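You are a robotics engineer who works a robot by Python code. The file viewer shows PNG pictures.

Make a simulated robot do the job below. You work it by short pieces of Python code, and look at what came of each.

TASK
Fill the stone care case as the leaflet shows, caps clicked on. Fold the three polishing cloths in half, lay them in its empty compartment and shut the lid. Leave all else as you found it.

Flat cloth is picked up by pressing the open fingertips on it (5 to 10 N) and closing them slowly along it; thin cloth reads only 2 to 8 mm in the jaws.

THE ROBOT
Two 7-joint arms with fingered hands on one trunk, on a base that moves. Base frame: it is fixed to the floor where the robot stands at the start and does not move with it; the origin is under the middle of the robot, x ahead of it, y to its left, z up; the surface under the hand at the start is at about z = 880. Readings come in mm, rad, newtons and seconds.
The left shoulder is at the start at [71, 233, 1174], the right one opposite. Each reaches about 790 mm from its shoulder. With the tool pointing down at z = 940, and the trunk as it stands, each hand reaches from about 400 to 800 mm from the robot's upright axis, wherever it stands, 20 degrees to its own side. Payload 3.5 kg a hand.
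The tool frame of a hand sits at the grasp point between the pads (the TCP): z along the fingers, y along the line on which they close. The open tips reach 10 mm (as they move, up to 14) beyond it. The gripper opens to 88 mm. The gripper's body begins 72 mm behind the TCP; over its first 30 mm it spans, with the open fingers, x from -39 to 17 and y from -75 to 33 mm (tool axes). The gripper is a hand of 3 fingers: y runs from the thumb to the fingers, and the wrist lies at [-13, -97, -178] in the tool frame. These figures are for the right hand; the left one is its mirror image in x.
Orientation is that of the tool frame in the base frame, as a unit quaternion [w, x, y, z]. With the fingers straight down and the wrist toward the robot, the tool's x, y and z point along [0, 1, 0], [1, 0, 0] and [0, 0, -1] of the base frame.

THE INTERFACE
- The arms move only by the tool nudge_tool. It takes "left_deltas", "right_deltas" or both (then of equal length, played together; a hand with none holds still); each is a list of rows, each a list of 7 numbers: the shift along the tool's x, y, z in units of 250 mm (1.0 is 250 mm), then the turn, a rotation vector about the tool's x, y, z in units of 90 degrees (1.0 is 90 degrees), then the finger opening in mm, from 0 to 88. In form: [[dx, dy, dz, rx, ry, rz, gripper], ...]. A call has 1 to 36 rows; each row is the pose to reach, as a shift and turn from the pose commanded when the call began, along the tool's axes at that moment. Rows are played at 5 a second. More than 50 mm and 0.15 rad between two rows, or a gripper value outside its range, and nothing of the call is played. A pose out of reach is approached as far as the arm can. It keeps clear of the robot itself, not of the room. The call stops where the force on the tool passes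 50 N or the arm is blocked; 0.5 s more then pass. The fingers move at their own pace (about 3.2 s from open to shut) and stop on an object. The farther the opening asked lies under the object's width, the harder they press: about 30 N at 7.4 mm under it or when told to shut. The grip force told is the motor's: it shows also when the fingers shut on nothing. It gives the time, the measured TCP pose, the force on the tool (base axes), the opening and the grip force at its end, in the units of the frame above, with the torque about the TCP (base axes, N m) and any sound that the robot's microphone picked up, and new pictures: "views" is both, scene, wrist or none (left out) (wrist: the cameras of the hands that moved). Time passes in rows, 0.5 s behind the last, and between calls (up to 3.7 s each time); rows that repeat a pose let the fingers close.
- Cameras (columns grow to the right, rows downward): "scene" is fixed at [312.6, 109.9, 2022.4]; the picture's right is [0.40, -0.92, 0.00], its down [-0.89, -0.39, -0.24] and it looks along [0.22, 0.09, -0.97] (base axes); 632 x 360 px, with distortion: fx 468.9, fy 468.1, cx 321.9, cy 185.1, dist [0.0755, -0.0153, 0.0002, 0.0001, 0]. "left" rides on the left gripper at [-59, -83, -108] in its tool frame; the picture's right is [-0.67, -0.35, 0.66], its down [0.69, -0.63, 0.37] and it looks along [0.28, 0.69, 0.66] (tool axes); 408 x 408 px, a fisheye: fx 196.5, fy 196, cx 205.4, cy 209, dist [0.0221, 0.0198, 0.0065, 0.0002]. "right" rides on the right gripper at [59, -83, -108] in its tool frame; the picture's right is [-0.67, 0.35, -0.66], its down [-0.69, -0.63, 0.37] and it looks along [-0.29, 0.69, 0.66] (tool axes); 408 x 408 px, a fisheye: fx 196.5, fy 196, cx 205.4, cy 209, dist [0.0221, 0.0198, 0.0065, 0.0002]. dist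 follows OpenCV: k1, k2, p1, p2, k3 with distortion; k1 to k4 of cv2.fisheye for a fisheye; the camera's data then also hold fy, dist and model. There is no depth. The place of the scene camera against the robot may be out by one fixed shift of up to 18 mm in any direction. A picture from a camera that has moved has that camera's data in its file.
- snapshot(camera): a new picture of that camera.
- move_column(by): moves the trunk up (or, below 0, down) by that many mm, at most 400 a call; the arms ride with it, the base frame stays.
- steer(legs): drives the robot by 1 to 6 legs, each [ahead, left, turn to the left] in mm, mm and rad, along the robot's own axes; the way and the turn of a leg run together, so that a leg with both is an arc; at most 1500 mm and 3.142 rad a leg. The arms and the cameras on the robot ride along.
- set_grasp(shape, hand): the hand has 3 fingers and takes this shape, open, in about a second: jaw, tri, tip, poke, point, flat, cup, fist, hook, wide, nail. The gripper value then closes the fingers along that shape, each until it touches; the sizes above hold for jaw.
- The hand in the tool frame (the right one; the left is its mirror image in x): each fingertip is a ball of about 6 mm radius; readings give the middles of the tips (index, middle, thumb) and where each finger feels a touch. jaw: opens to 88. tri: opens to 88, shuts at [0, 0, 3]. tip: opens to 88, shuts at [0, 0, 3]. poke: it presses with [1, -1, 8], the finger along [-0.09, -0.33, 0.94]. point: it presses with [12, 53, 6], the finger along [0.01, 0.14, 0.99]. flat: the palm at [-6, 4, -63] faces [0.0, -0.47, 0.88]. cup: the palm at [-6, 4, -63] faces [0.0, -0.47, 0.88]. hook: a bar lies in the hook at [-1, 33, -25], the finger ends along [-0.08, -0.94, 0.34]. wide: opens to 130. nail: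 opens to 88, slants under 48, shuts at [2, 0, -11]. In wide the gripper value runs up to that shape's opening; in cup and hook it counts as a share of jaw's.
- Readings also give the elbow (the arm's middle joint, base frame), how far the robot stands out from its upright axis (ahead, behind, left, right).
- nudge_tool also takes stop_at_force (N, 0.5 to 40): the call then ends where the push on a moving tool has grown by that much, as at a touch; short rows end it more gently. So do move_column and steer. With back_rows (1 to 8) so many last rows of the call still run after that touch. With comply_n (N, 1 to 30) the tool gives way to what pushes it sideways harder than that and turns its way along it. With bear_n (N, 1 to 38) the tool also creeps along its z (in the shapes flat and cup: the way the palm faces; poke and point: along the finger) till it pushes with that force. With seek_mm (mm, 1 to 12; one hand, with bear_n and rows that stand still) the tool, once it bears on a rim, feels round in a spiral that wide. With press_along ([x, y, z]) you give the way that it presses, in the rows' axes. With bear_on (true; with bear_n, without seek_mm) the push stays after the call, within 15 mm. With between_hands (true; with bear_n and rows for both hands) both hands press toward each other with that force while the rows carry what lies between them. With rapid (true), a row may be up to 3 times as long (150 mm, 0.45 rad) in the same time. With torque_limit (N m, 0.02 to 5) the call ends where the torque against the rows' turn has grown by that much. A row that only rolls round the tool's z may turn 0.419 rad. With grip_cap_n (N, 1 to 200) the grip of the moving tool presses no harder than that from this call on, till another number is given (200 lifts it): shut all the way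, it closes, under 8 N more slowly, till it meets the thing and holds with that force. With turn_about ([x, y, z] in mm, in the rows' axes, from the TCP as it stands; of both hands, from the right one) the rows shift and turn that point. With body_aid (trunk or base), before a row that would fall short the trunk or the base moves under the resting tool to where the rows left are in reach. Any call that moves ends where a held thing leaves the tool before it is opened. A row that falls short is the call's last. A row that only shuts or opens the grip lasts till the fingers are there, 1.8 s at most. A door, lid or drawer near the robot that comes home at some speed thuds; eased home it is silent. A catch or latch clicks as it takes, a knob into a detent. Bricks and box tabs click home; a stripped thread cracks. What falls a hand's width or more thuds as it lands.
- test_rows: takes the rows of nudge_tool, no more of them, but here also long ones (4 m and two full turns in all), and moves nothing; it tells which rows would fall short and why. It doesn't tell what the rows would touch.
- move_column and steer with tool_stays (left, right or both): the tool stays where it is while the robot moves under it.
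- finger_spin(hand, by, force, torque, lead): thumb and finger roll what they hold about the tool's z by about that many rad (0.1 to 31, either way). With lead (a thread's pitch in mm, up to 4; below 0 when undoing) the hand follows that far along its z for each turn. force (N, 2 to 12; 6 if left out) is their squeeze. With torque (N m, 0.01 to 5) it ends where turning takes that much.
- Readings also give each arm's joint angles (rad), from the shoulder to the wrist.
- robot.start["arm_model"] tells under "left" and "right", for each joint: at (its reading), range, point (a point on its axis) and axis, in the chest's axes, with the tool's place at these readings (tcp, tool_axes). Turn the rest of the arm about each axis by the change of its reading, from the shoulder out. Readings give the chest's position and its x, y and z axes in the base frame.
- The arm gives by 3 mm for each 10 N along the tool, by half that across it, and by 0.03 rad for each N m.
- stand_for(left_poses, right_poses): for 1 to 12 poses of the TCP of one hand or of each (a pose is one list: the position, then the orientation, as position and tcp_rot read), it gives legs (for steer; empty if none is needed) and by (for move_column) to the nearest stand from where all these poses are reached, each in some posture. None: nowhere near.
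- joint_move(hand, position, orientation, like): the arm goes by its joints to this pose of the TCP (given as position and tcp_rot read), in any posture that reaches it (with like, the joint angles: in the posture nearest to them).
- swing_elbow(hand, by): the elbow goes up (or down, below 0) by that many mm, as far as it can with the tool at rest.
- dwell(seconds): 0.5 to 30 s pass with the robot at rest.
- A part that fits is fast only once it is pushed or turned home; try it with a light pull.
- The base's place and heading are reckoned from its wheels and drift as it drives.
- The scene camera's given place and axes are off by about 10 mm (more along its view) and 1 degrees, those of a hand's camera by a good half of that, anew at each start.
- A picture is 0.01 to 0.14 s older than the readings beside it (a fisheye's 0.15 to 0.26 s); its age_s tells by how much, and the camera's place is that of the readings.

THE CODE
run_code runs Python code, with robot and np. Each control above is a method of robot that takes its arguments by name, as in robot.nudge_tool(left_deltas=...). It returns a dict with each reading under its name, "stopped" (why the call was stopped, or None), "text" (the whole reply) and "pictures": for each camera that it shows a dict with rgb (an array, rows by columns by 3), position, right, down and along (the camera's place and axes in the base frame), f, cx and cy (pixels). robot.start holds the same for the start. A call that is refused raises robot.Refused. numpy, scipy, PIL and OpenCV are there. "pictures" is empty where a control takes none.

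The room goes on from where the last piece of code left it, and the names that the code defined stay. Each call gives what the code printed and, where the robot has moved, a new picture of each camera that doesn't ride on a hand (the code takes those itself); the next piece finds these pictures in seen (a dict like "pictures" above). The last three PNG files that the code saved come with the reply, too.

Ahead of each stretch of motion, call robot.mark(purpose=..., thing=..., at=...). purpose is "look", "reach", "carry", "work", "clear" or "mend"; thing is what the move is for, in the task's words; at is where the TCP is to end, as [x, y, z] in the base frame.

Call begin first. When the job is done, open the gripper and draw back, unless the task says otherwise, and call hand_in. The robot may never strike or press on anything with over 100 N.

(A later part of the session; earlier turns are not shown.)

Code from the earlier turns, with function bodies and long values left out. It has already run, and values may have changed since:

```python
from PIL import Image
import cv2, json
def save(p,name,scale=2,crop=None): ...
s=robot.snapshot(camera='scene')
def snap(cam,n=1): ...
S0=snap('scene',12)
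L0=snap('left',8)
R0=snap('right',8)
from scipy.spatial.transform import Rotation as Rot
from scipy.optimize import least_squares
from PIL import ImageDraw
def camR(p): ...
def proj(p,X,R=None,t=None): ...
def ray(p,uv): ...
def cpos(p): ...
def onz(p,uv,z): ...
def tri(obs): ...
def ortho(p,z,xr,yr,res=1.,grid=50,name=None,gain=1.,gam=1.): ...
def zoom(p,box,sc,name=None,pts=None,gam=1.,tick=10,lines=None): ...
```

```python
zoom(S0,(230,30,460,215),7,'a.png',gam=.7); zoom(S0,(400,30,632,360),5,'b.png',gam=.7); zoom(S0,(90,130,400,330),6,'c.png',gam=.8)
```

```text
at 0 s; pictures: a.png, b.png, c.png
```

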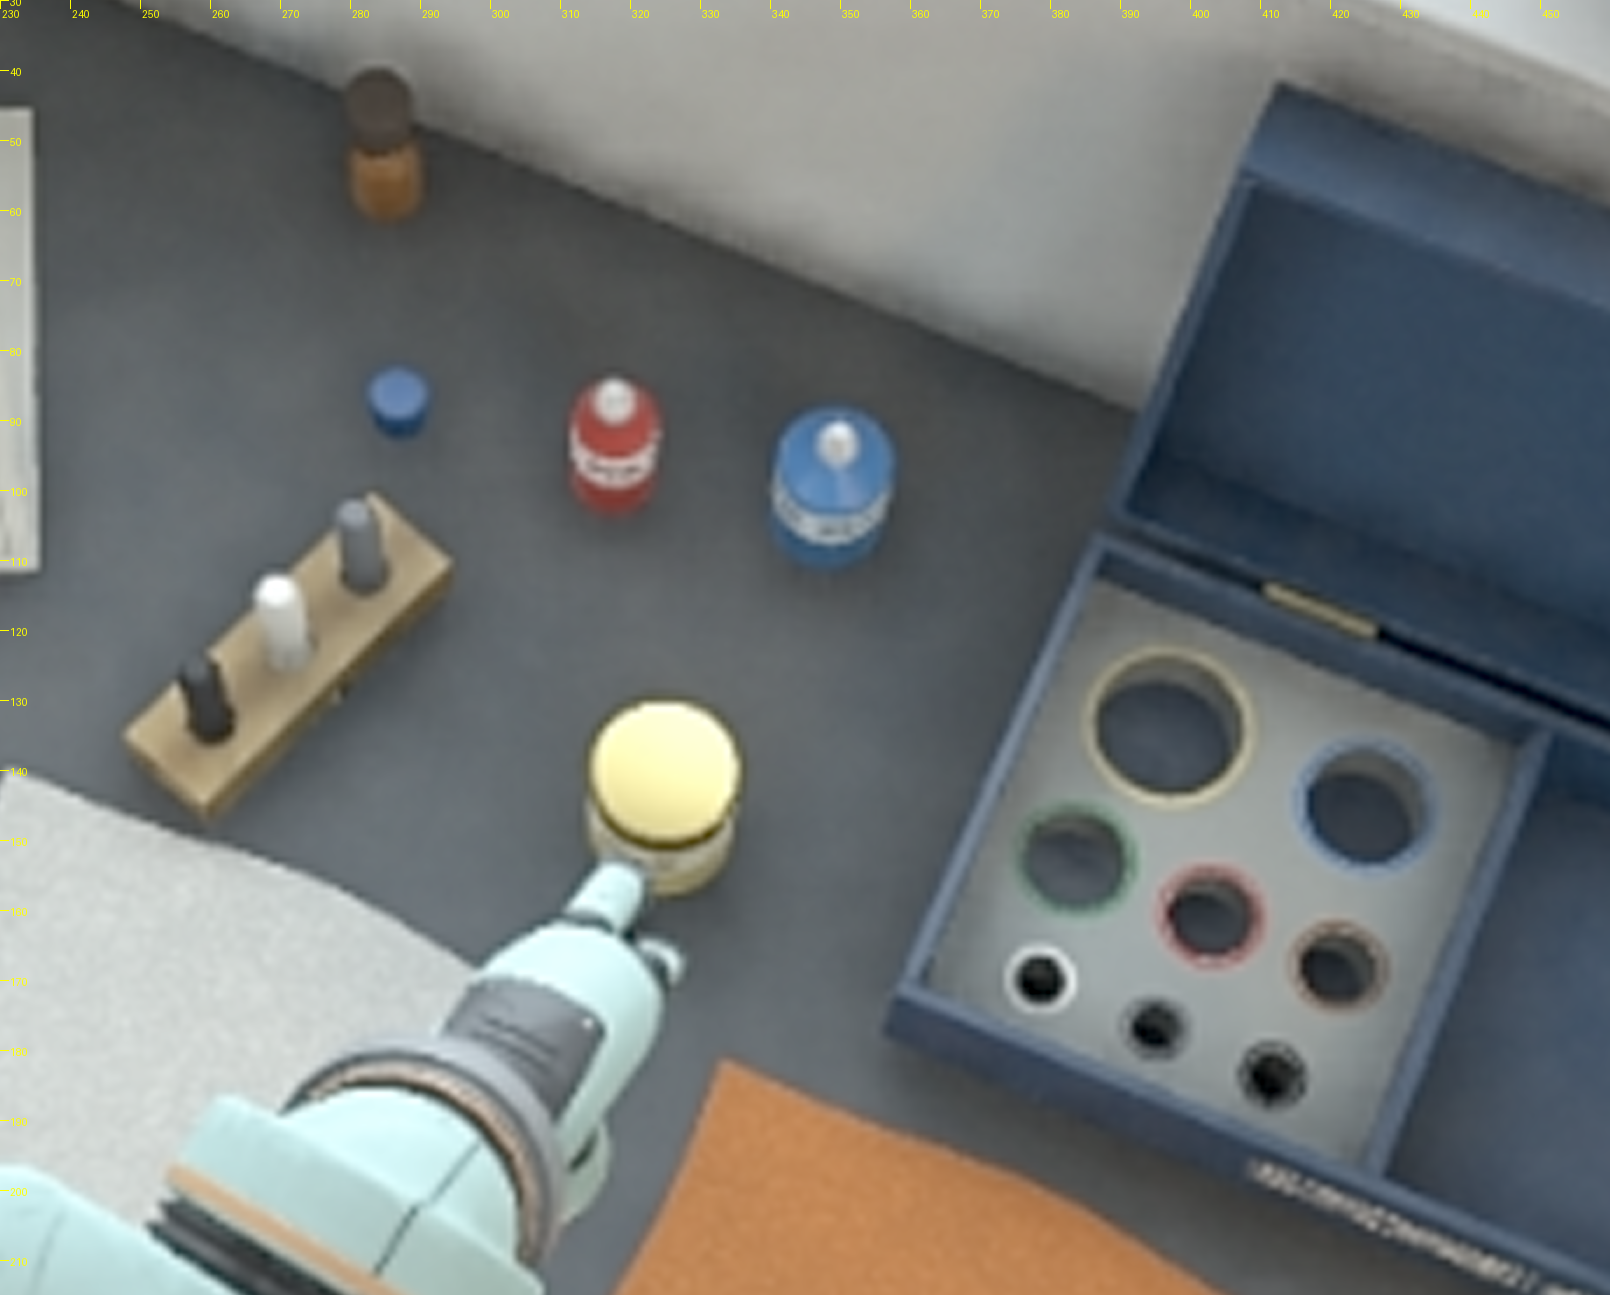

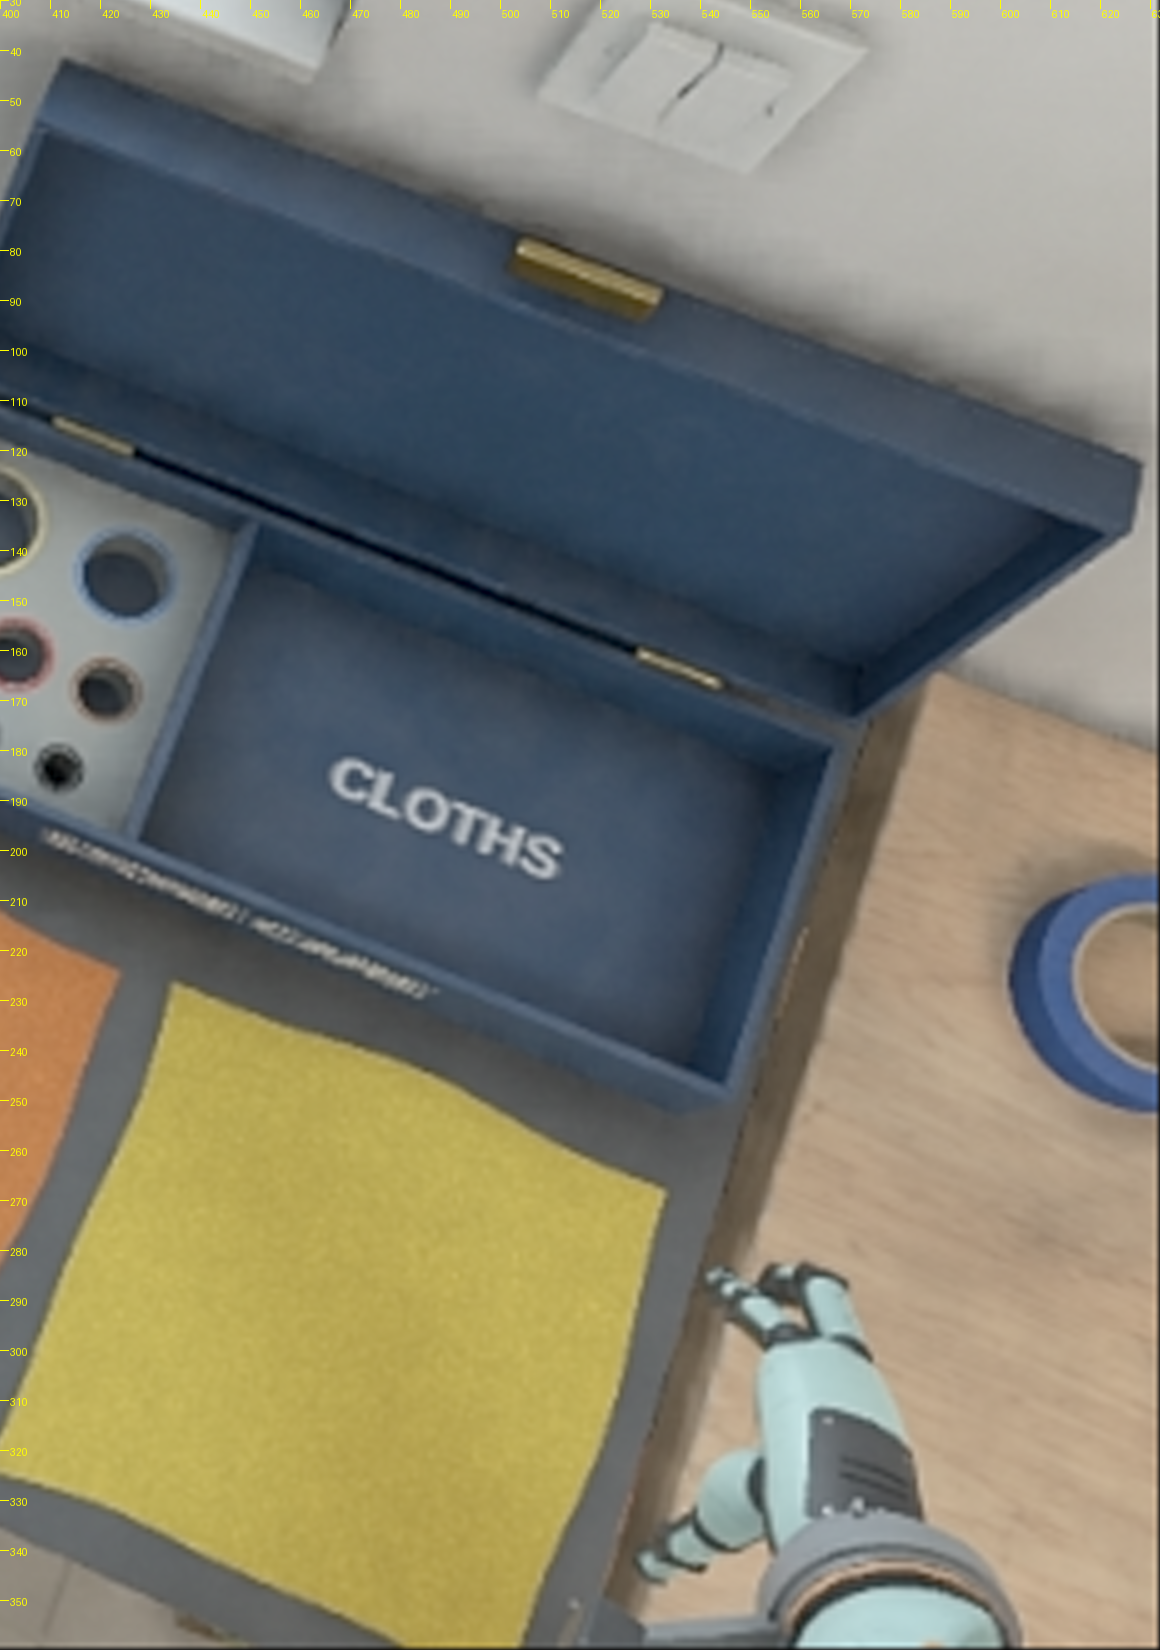

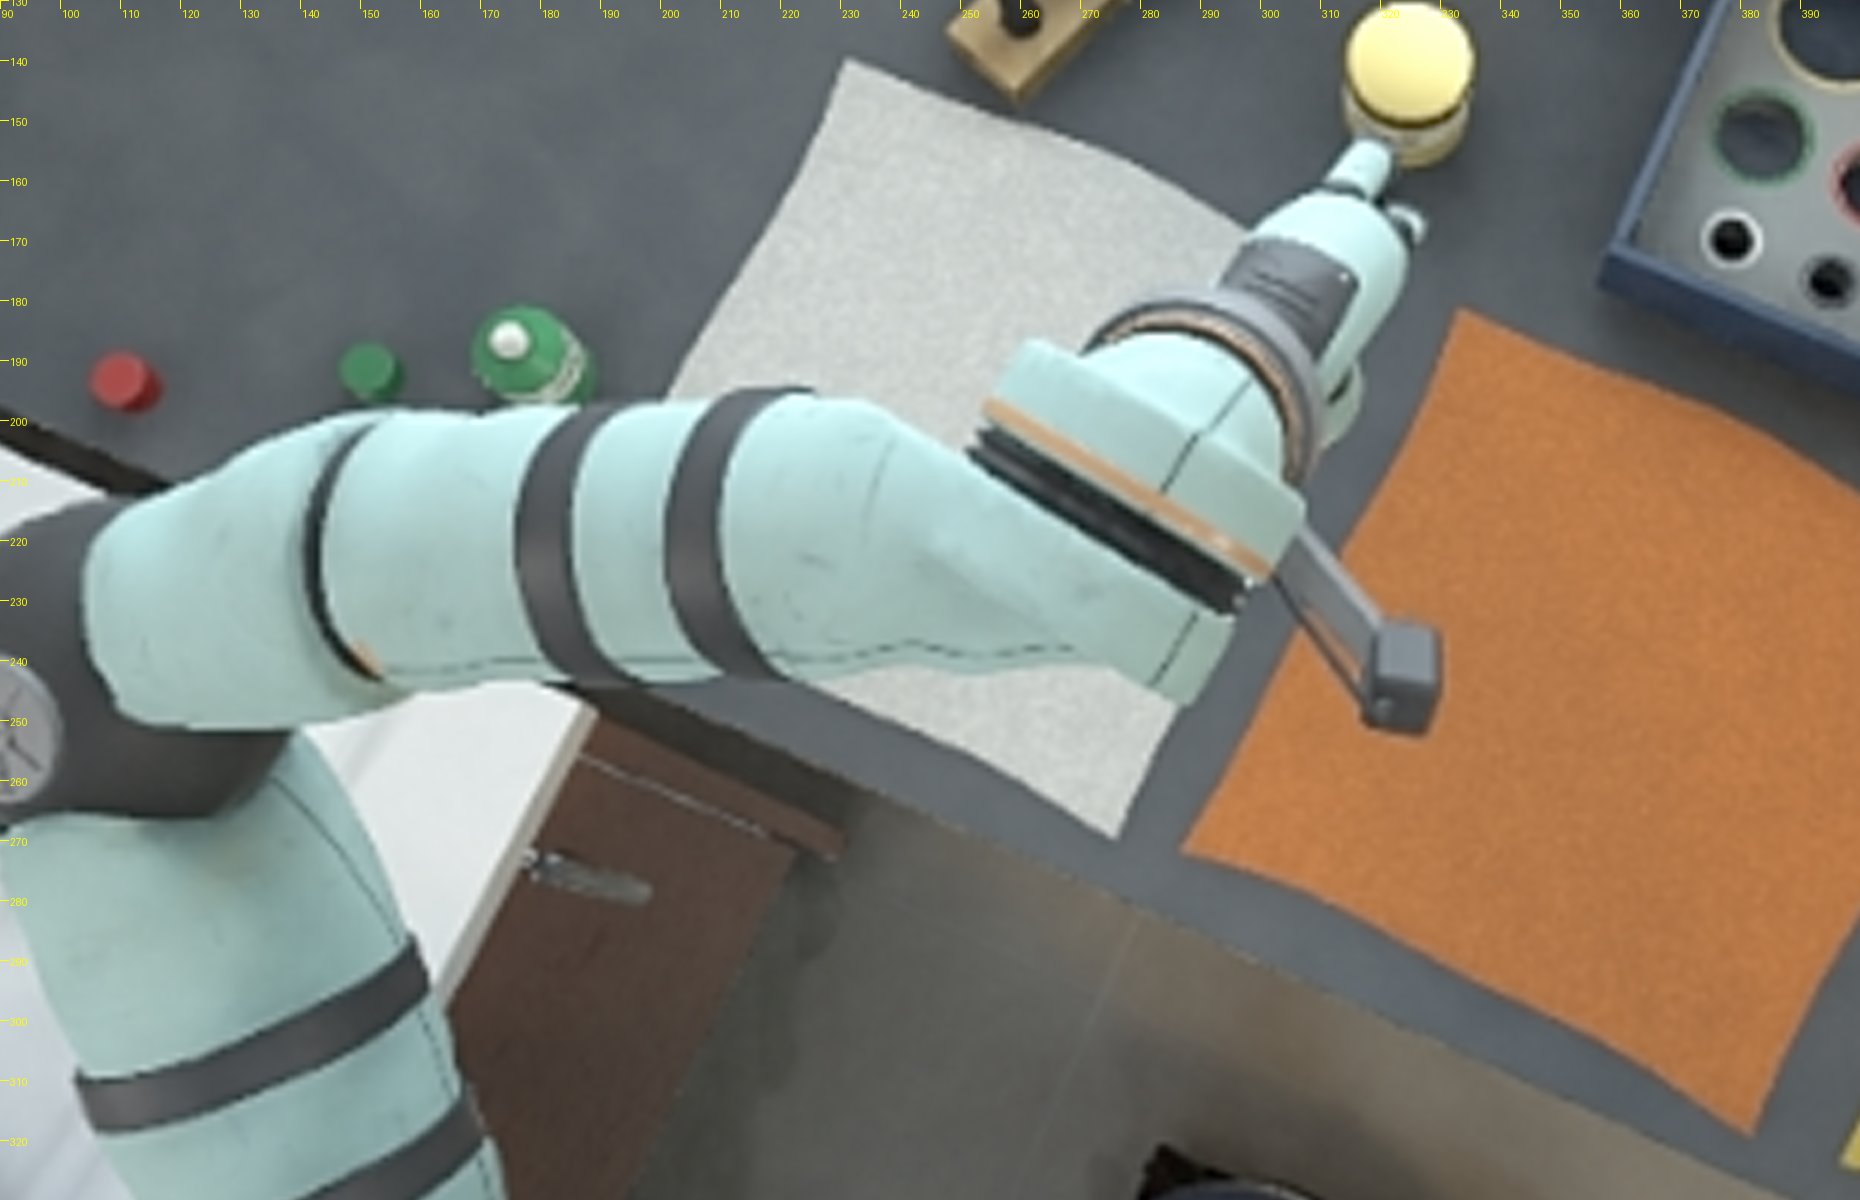

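```python
def q2R(q): return Rot.from_quat([q[1],q[2],q[3],q[0]]).as_matrix()
st=robot.start
def tipsW(r,h): return np.array(r[h+'_position'])+np.array(r[h+'_fingertips'])@q2R(r[h+'_tcp_rot']).T
zoom(L0,(160,230,408,408),7,'a.png',pts=proj(L0,tipsW(st,'left')),gam=.7)
zoom(R0,(0,120,280,370),6,'b.png',pts=proj(R0,tipsW(st,'right')),gam=.7)
zoom(L0,(160,0,408,230),7,'c.png',pts=proj(L0,tipsW(st,'left')),gam=.7)
```

```text
at 0 s; pictures: a.png, b.png, c.png
```

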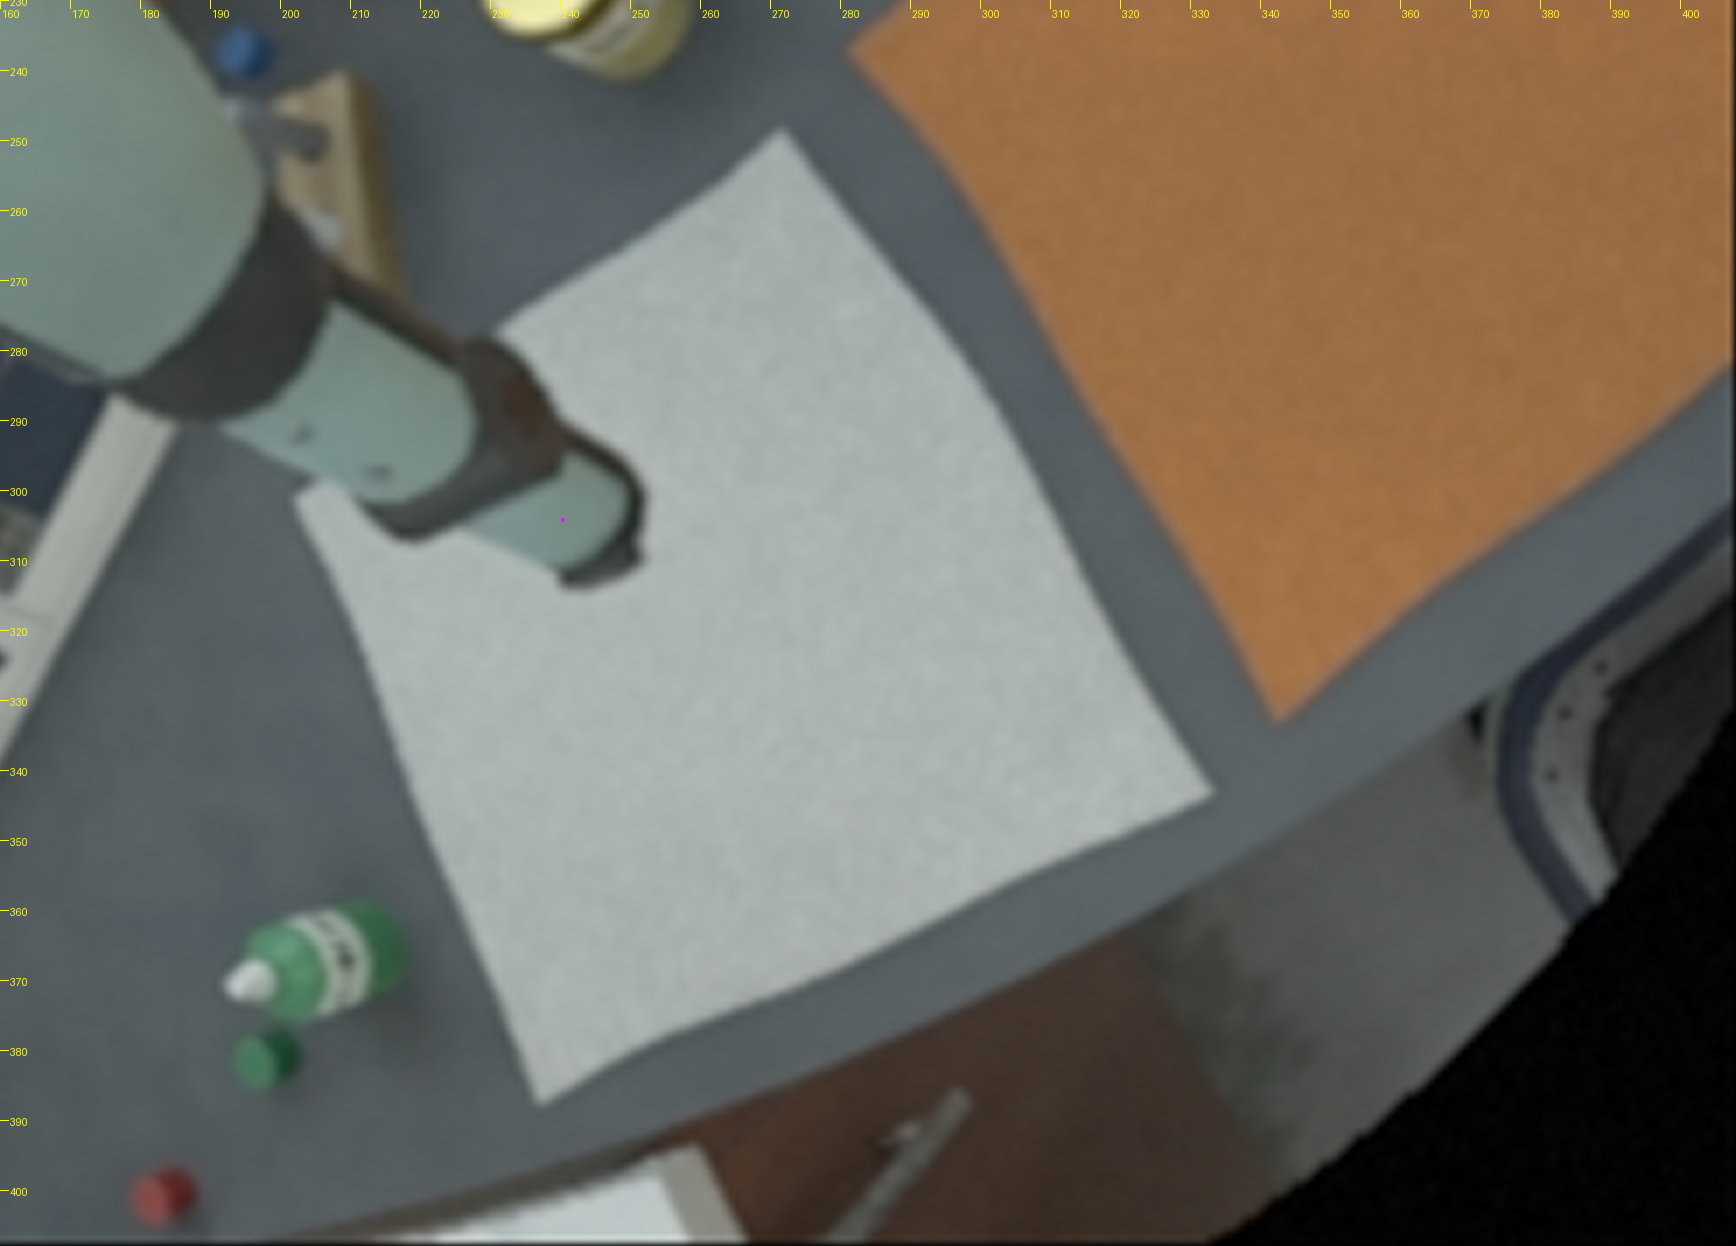

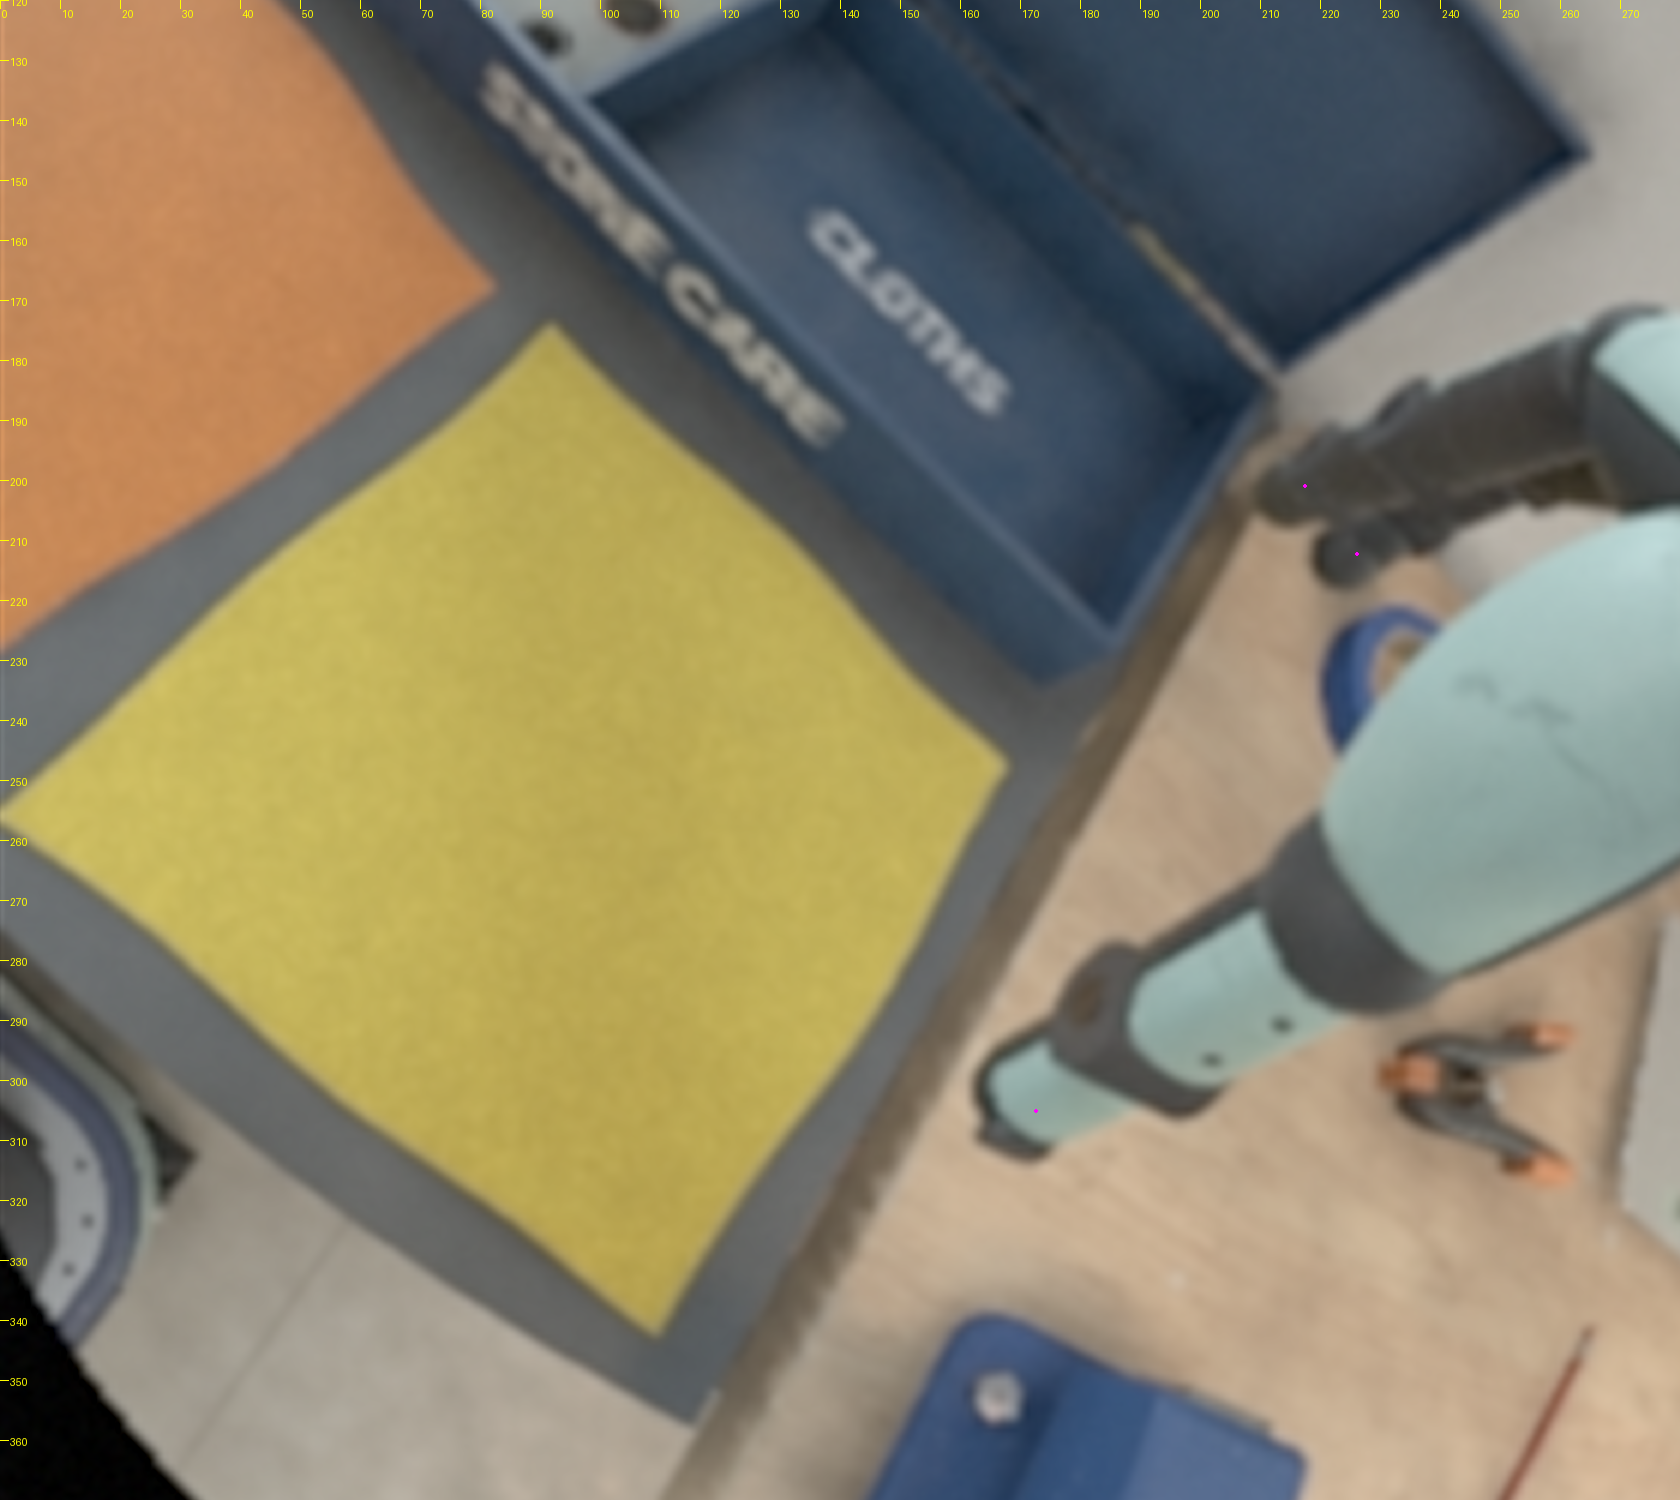

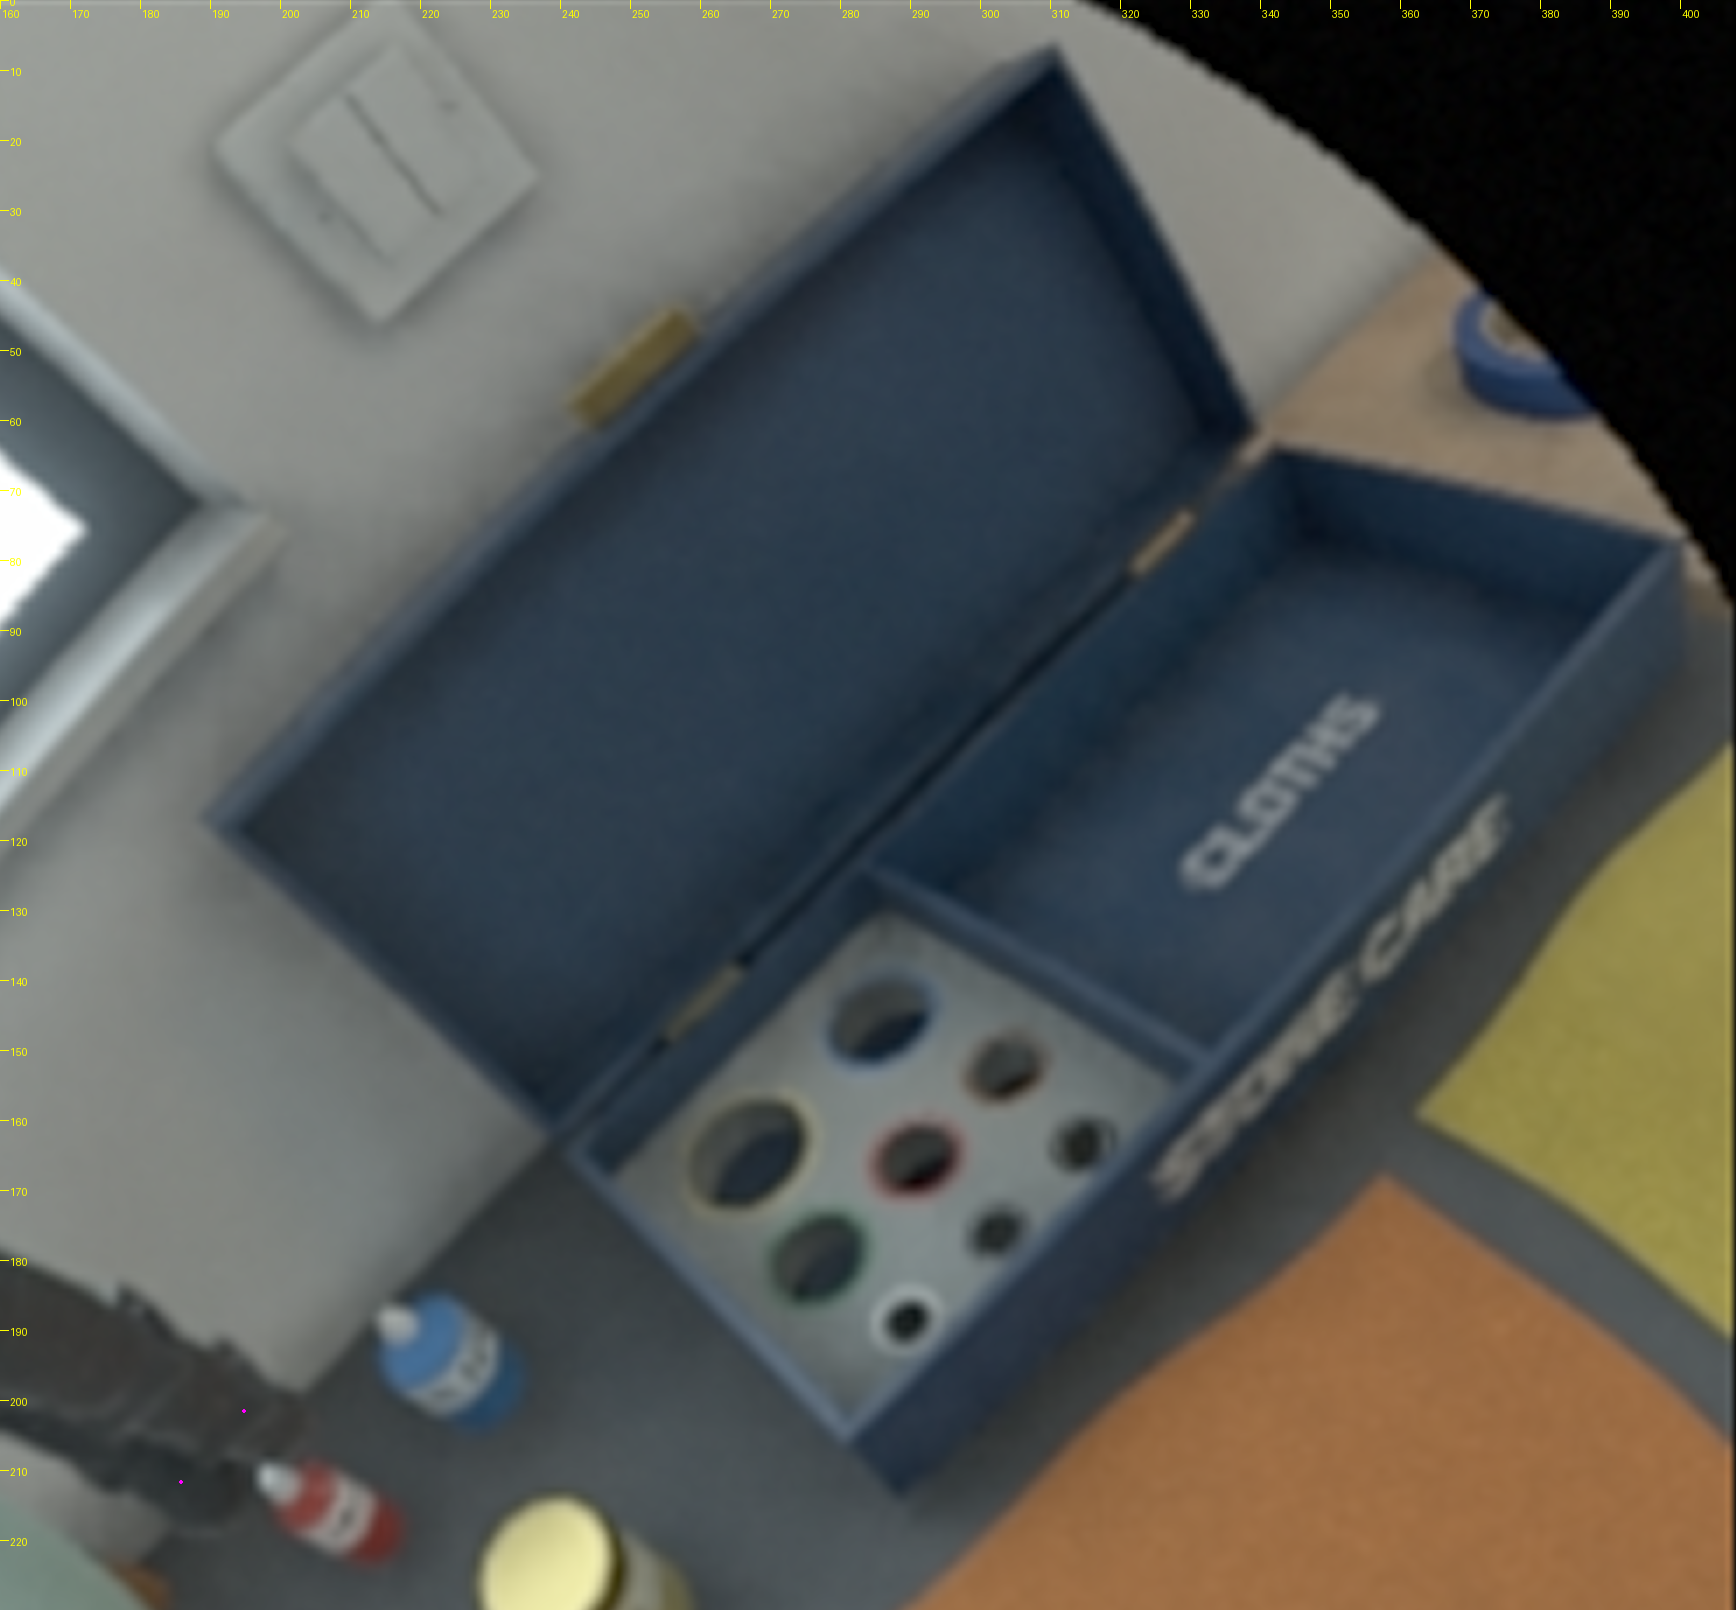

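```python
VIEWS={}; OBS={}
def addview(name,p,cam,r=None):
    p['cam']=cam
    if cam!='scene':
        p['tp']=np.array(r[cam+'_position'],float); p['tR']=q2R(r[cam+'_tcp_rot']); p['tips']=np.array(r[cam+'_fingertips'])
    VIEWS[name]=p
def add(view,box,sc,d):
    for k,(a,b) in d.items(): OBS[(view,k)]=np.array([box[0]+a/sc,box[1]+b/sc])
addview('S0',S0,'scene');addview('L0',L0,'left',st);addview('R0',R0,'right',st)
add('S0',(230,30),7,dict(hY=(1170,726),hB=(1366,804),hG=(1077,858),hR=(1211,917),hV=(1339,966),hW=(1041,979),hGr=(1155,1028),hK=(1272,1075),jar=(666,770),capB=(398,393),oFL=(724,1057),tipR=(615,392),tipB=(840,437),cFLt=(893,995),cFLb=(884,1032),lidL=(1240,170),hin1=(1320,610),vial=(379,95),blk1=(454,563),blk2=(207,805),blk3=(122,737),blk4=(372,491),sK=(197,665),sW=(275,590),sGr=(353,514)))
add('S0',(400,30),5,dict(oFR=(120,972),yFL=(172,982),yFR=(667,1191),lidR=(1132,533),hin2=(680,667),cFRb=(683,1115),sw1=(748,174),sw2=(537,93),sill=(312,81)))
add('S0',(90,130),6,dict(wFL=(846,57),wNR=(1117,840),oNL=(1181,851),oNR=(1754,1137),yNL=(1840,1166),capR=(120,381),capG=(368,370),tipG=(505,337)))
add('L0',(180,110),8,dict(hY=(696,438),hB=(846,286),hG=(775,558),hR=(888,445),hV=(989,341),hW=(876,629),hGr=(980,528),hK=(1078,428),jar=(464,915),capB=(112,1020),oFL=(808,1018),wFR=(735,1105),tipB=(281,627),tipR=(144,806),hin1=(645,268),cFLt=(806,770),cFLb=(870,832),blk1=(235,1040),sGr=(105,1083)))
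add('L0',(160,230),7,dict(wFL=(293,500),wNL=(540,1106),wNR=(1216,793),oNL=(1280,726),tipG=(232,987),capG=(257,1063),capR=(152,1200)))
add('L0',(160,0),7,dict(oFR=(1383,1172),yFL=(1415,1112),hin2=(1162,543),lidL=(207,825),lidR=(1057,50),sw1=(542,175),sw2=(378,325),sill=(287,538)))
add('R0',(10,10),8,dict(hY=(733,676),hB=(868,814),hG=(579,697),hR=(673,796),hV=(766,894),hW=(476,749),hGr=(560,838),hK=(648,931),jar=(263,396),capB=(297,243),oFL=(131,700),wFR=(66,651),oFR=(584,1260),yFL=(655,1308),tipB=(613,328),tipR=(464,218),hin1=(915,649),cFLt=(325,630),cFLb=(300,770),lidL=(1091,78),sill=(1418,160),blk1=(238,302),vial=(445,82)))
add('R0',(0,120),6,dict(yFR=(1010,766),yNR=(657,1338),yNL=(-5,817),hin2=(1165,260),lidR=(1593,154),cFRb=(1040,688)))
CAL={c:np.zeros(6) for c in('scene','left','right')}; PT={}
def campose(p,c):
    R0_=camR(p); 
    return R0_@Rot.from_rotvec(c[:3]).as_matrix(), p['position']+R0_@c[3:]
def applycal(p,cam=None):
    p['R'],p['t']=campose(p,CAL[cam or p['cam']]); return p
GROUPS={'cloth':['oFL','oFR','oNL','oNR','yFL','yFR','yNL','yNR','wFL','wFR','wNL','wNR'],'hole':['hY','hB','hG','hR','hV','hW','hGr','hK'],'cap':['capR','capG','capB'],'blk':['blk1','blk2','blk3','blk4'],'stick':['sK','sW','sGr'],'hin':['hin1','hin2'],'lid':['lidL','lidR']}
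ZPRI={'cloth':(881.5,3)}
TOOLOBS=[]  # (view, point in base frame, uv, sigma)
SIG={}
def BA(verbose=True):
    global PT
    names=sorted({k for v,k in OBS})
    for v in VIEWS.values(): applycal(v)
    X0=[]
    for n in names:
        o=[(VIEWS[v],uv) for (v,k),uv in OBS.items() if k==n]
        X0.append(PT[n] if n in PT else tri(o)[0] if len(o)>1 else onz(o[0][0],o[0][1],900))
    idx={n:i for i,n in enumerate(names)};cams=list(CAL);vs=list(VIEWS)
    byv={v:([idx[k] for (vv,k) in OBS if vv==v],np.array([uv for (vv,k),uv in OBS.items() if vv==v]),np.array([SIG.get((vv,k),SIG.get(k,.45)) for (vv,k) in OBS if vv==v])) for v in vs}
    hv=[v for v in vs if VIEWS[v]['cam']!='scene' and len(byv[v][0])]
    R0s={v:camR(VIEWS[v]) for v in vs}
    def unpack(x): return {c:x[6*i:6*i+6] for i,c in enumerate(cams)},x[18:18+6*len(hv)].reshape(-1,6),x[18+6*len(hv):].reshape(-1,3)
    def pose(v,C,E):
        p=VIEWS[v];c=C[p['cam']]
        if v in hv: c=c+E[hv.index(v)]
        return R0s[v]@Rot.from_rotvec(c[:3]).as_matrix(),p['position']+R0s[v]@c[3:]
    def f(x):
        C,E,X=unpack(x);r=[]
        for v in vs:
            ii,uv,sg=byv[v]
            if not len(ii): continue
            R,t=pose(v,C,E)
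            r.append(((proj(VIEWS[v],X[ii],R,t)-uv)/sg[:,None]).ravel())
        for v,P,uv,sg in TOOLOBS:
            p=VIEWS[v];c=C[p['cam']]
            r.append((proj(p,P,R0s[v]@Rot.from_rotvec(c[:3]).as_matrix(),p['position']+R0s[v]@c[3:])[0]-uv)/sg)
        for c in cams:
            s=[.012]*3+[10,10,14] if c=='scene' else [.007]*3+[4]*3
            r.append(C[c]/s)
        r.append((E/np.array([.0012]*3+[.5]*3)).ravel())
        for g,m in GROUPS.items():
            z=np.array([X[idx[n],2] for n in m if n in idx]); r.append((z-z.mean())/.4)
            if g in ZPRI: r.append([(z.mean()-ZPRI[g][0])/ZPRI[g][1]])
        r.append(((X-np.array(X0))/300).ravel())
        return np.concatenate(r)
    x0=np.concatenate([CAL[c] for c in cams]+[np.zeros(6*len(hv)),np.ravel(X0)])
    s=least_squares(f,x0,loss='soft_l1',f_scale=1.5,x_scale='jac',max_nfev=40)
    C,E,X=unpack(s.x)
    for c in cams: CAL[c]=C[c].copy()
    PT.update({n:X[i].copy() for n,i in idx.items()})
    for v in vs: VIEWS[v]['R'],VIEWS[v]['t']=pose(v,C,E)
    cov=np.linalg.pinv(s.jac.T@s.jac);sd=np.sqrt(np.diag(cov))
    if verbose:
        for i,c in enumerate(cams): print(c,np.degrees(C[c][:3]).round(2).tolist(),C[c][3:],'sd',np.degrees(sd[6*i:6*i+3]).round(2).tolist(),sd[6*i+3:6*i+6])
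        for n in names:
            e={v:np.round(proj(VIEWS[v],PT[n])[0]-uv,1).tolist() for (v,k),uv in OBS.items() if k==n}
            big={v:q for v,q in e.items() if np.hypot(*q)>.9}
            if verbose is True or n in verbose or big: print(n,PT[n],'sd',sd[18+6*len(hv)+3*idx[n]:][:3],len(e),big)
BA()
for h in('left','right'): print(proj(S0,tipsW(st,h)))
zoom(S0,(500,260,600,360),10,'a.png',pts=proj(S0,tipsW(st,'right')))
```

```text
scene [0.25, 0.72, -0.18] [13.9 -7.6  0.1] sd [0.33, 0.28, 0.29] [5.7 6.1 7.5]
left [-0.13, 0.32, -0.23] [-0.3 -0.4 -1. ] sd [0.26, 0.26, 0.24] [3.2 3.1 2.8]
right [-0.19, 0.17, -0.47] [-2.9 -0.2 -2.2] sd [0.27, 0.26, 0.24] [3.5 3.  2.9]
blk1 [736.5 340.2 903.8] sd [5.2 4.8 3.7] 3 {}
blk2 [616.  382.6 903.8] sd [4.6 4.9 3.7] 1 {}
blk3 [626.8 421.4 903.8] sd [4.8 5.2 3.7] 1 {}
blk4 [750.  379.5 903.8] sd [5.4 5.1 3.7] 1 {}
cFLb [643.3 128.7 878.8] sd [4.4 3.7 3.6] 3 {}
cFLt [642.3 129.7 934.2] sd [4.3 3.6 3.2] 3 {}
cFRb [ 644.  -337.9  881.1] sd [5.2 4.7 5.8] 2 {}
capB [793.1 390.  893.8] sd [5.8 5.2 3.6] 3 {}
capG [403.  572.7 893.7] sd [4.6 6.1 3.7] 2 {}
capR [359.7 660.1 893.7] sd [4.9 6.8 3.7] 2 {}
hB [782.1   3.1 910.1] sd [5.1 3.7 2.9] 3 {}
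hG [721.4  90.6 910.1] sd [4.7 3.7 2.9] 3 {}
hGr [675.   41.4 910.1] sd [4.3 3.5 2.9] 3 {}
hK [675.4  -2.4 910.1] sd [4.3 3.5 2.9] 3 {}
hR [720.9  38.9 910.1] sd [4.6 3.6 2.9] 3 {}
hV [721.8  -9.1 910.1] sd [4.6 3.6 2.9] 3 {}
hW [675.1  85.3 910.1] sd [4.4 3.6 2.9] 3 {}
hY [781.5  78.3 910.1] sd [5.1 3.8 2.9] 3 {}
hin1 [832.6  46.2 935.9] sd [5.4 3.9 3.2] 3 {}
hin2 [ 834.  -252.8  935.9] sd [5.5 4.4 3.2] 3 {}
jar [682.1 233.4 940.6] sd [4.6 4.1 3.2] 3 {}
lidL [ 868.4  128.9 1123. ] sd [5.3 4.  2.9] 3 {'L0': [1.3, 0.6]}
lidR [ 870.3 -335.1 1122.8] sd [5.5 4.7 2.9] 3 {'L0': [-0.3, -1.0]}
oFL [610.7 178.7 880.7] sd [4.2 3.8 2.8] 3 {}
oFR [600.5 -69.6 880.6] sd [4.1 3.4 2.8] 3 {}
oNL [359.1 190.9 880.7] sd [3.7 3.7 2.8] 2 {}
oNR [350.5 -58.9 880.7] sd [3.6 3.4 2.8] 1 {}
sGr [723.4 369.9 948.1] sd [5.3 5.1 4.7] 2 {}
sK [649.3 396.5 948.1] sd [4.8 5.  4.8] 1 {}
sW [685.6 383.7 948.1] sd [5.  5.  4.8] 1 {}
sill [ 903.1   32.7 1165.9] sd [5.4 3.9 3. ] 3 {}
sw1 [ 909.7 -130.5 1197. ] sd [5.5 4.1 3.3] 2 {}
sw2 [ 911.9  -46.4 1195.9] sd [5.5 4.  3.3] 2 {}
tipB [817.  225.6 953.6] sd [5.4 4.3 3.4] 3 {}
tipG [431.4 506.2 954.9] sd [4.3 5.7 4.2] 2 {}
tipR [800.3 304.2 954.9] sd [5.5 4.7 3.4] 3 {}
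vial [876.1 432.  943.2] sd [6.3 5.7 4. ] 2 {}
wFL [605.8 460.9 880.6] sd [4.8 5.4 2.8] 2 {}
wFR [604.7 211.3 880.6] sd [4.3 4.  2.8] 2 {}
wNL [354.  464.6 880.7] sd [4.4 5.4 2.8] 1 {}
wNR [352.9 215.8 880.7] sd [3.7 3.8 2.8] 2 {}
yFL [606.3 -94.5 880.7] sd [4.1 3.4 2.8] 3 {}
yFR [ 606.2 -343.2  880.6] sd [4.5 4.4 2.8] 2 {}
yNL [354.1 -93.6 880.6] sd [3.5 3.3 2.8] 2 {}
yNR [ 354.7 -342.1  880.7] sd [3.9 4.3 2.8] 1 {}
[[323.2 168.6]
 [316.4 165.6]
 [298.3 217. ]]
[[546.1 288.9]
 [553.7 292.5]
 [532.2 345.4]]
at 0 s; pictures: a.png
```

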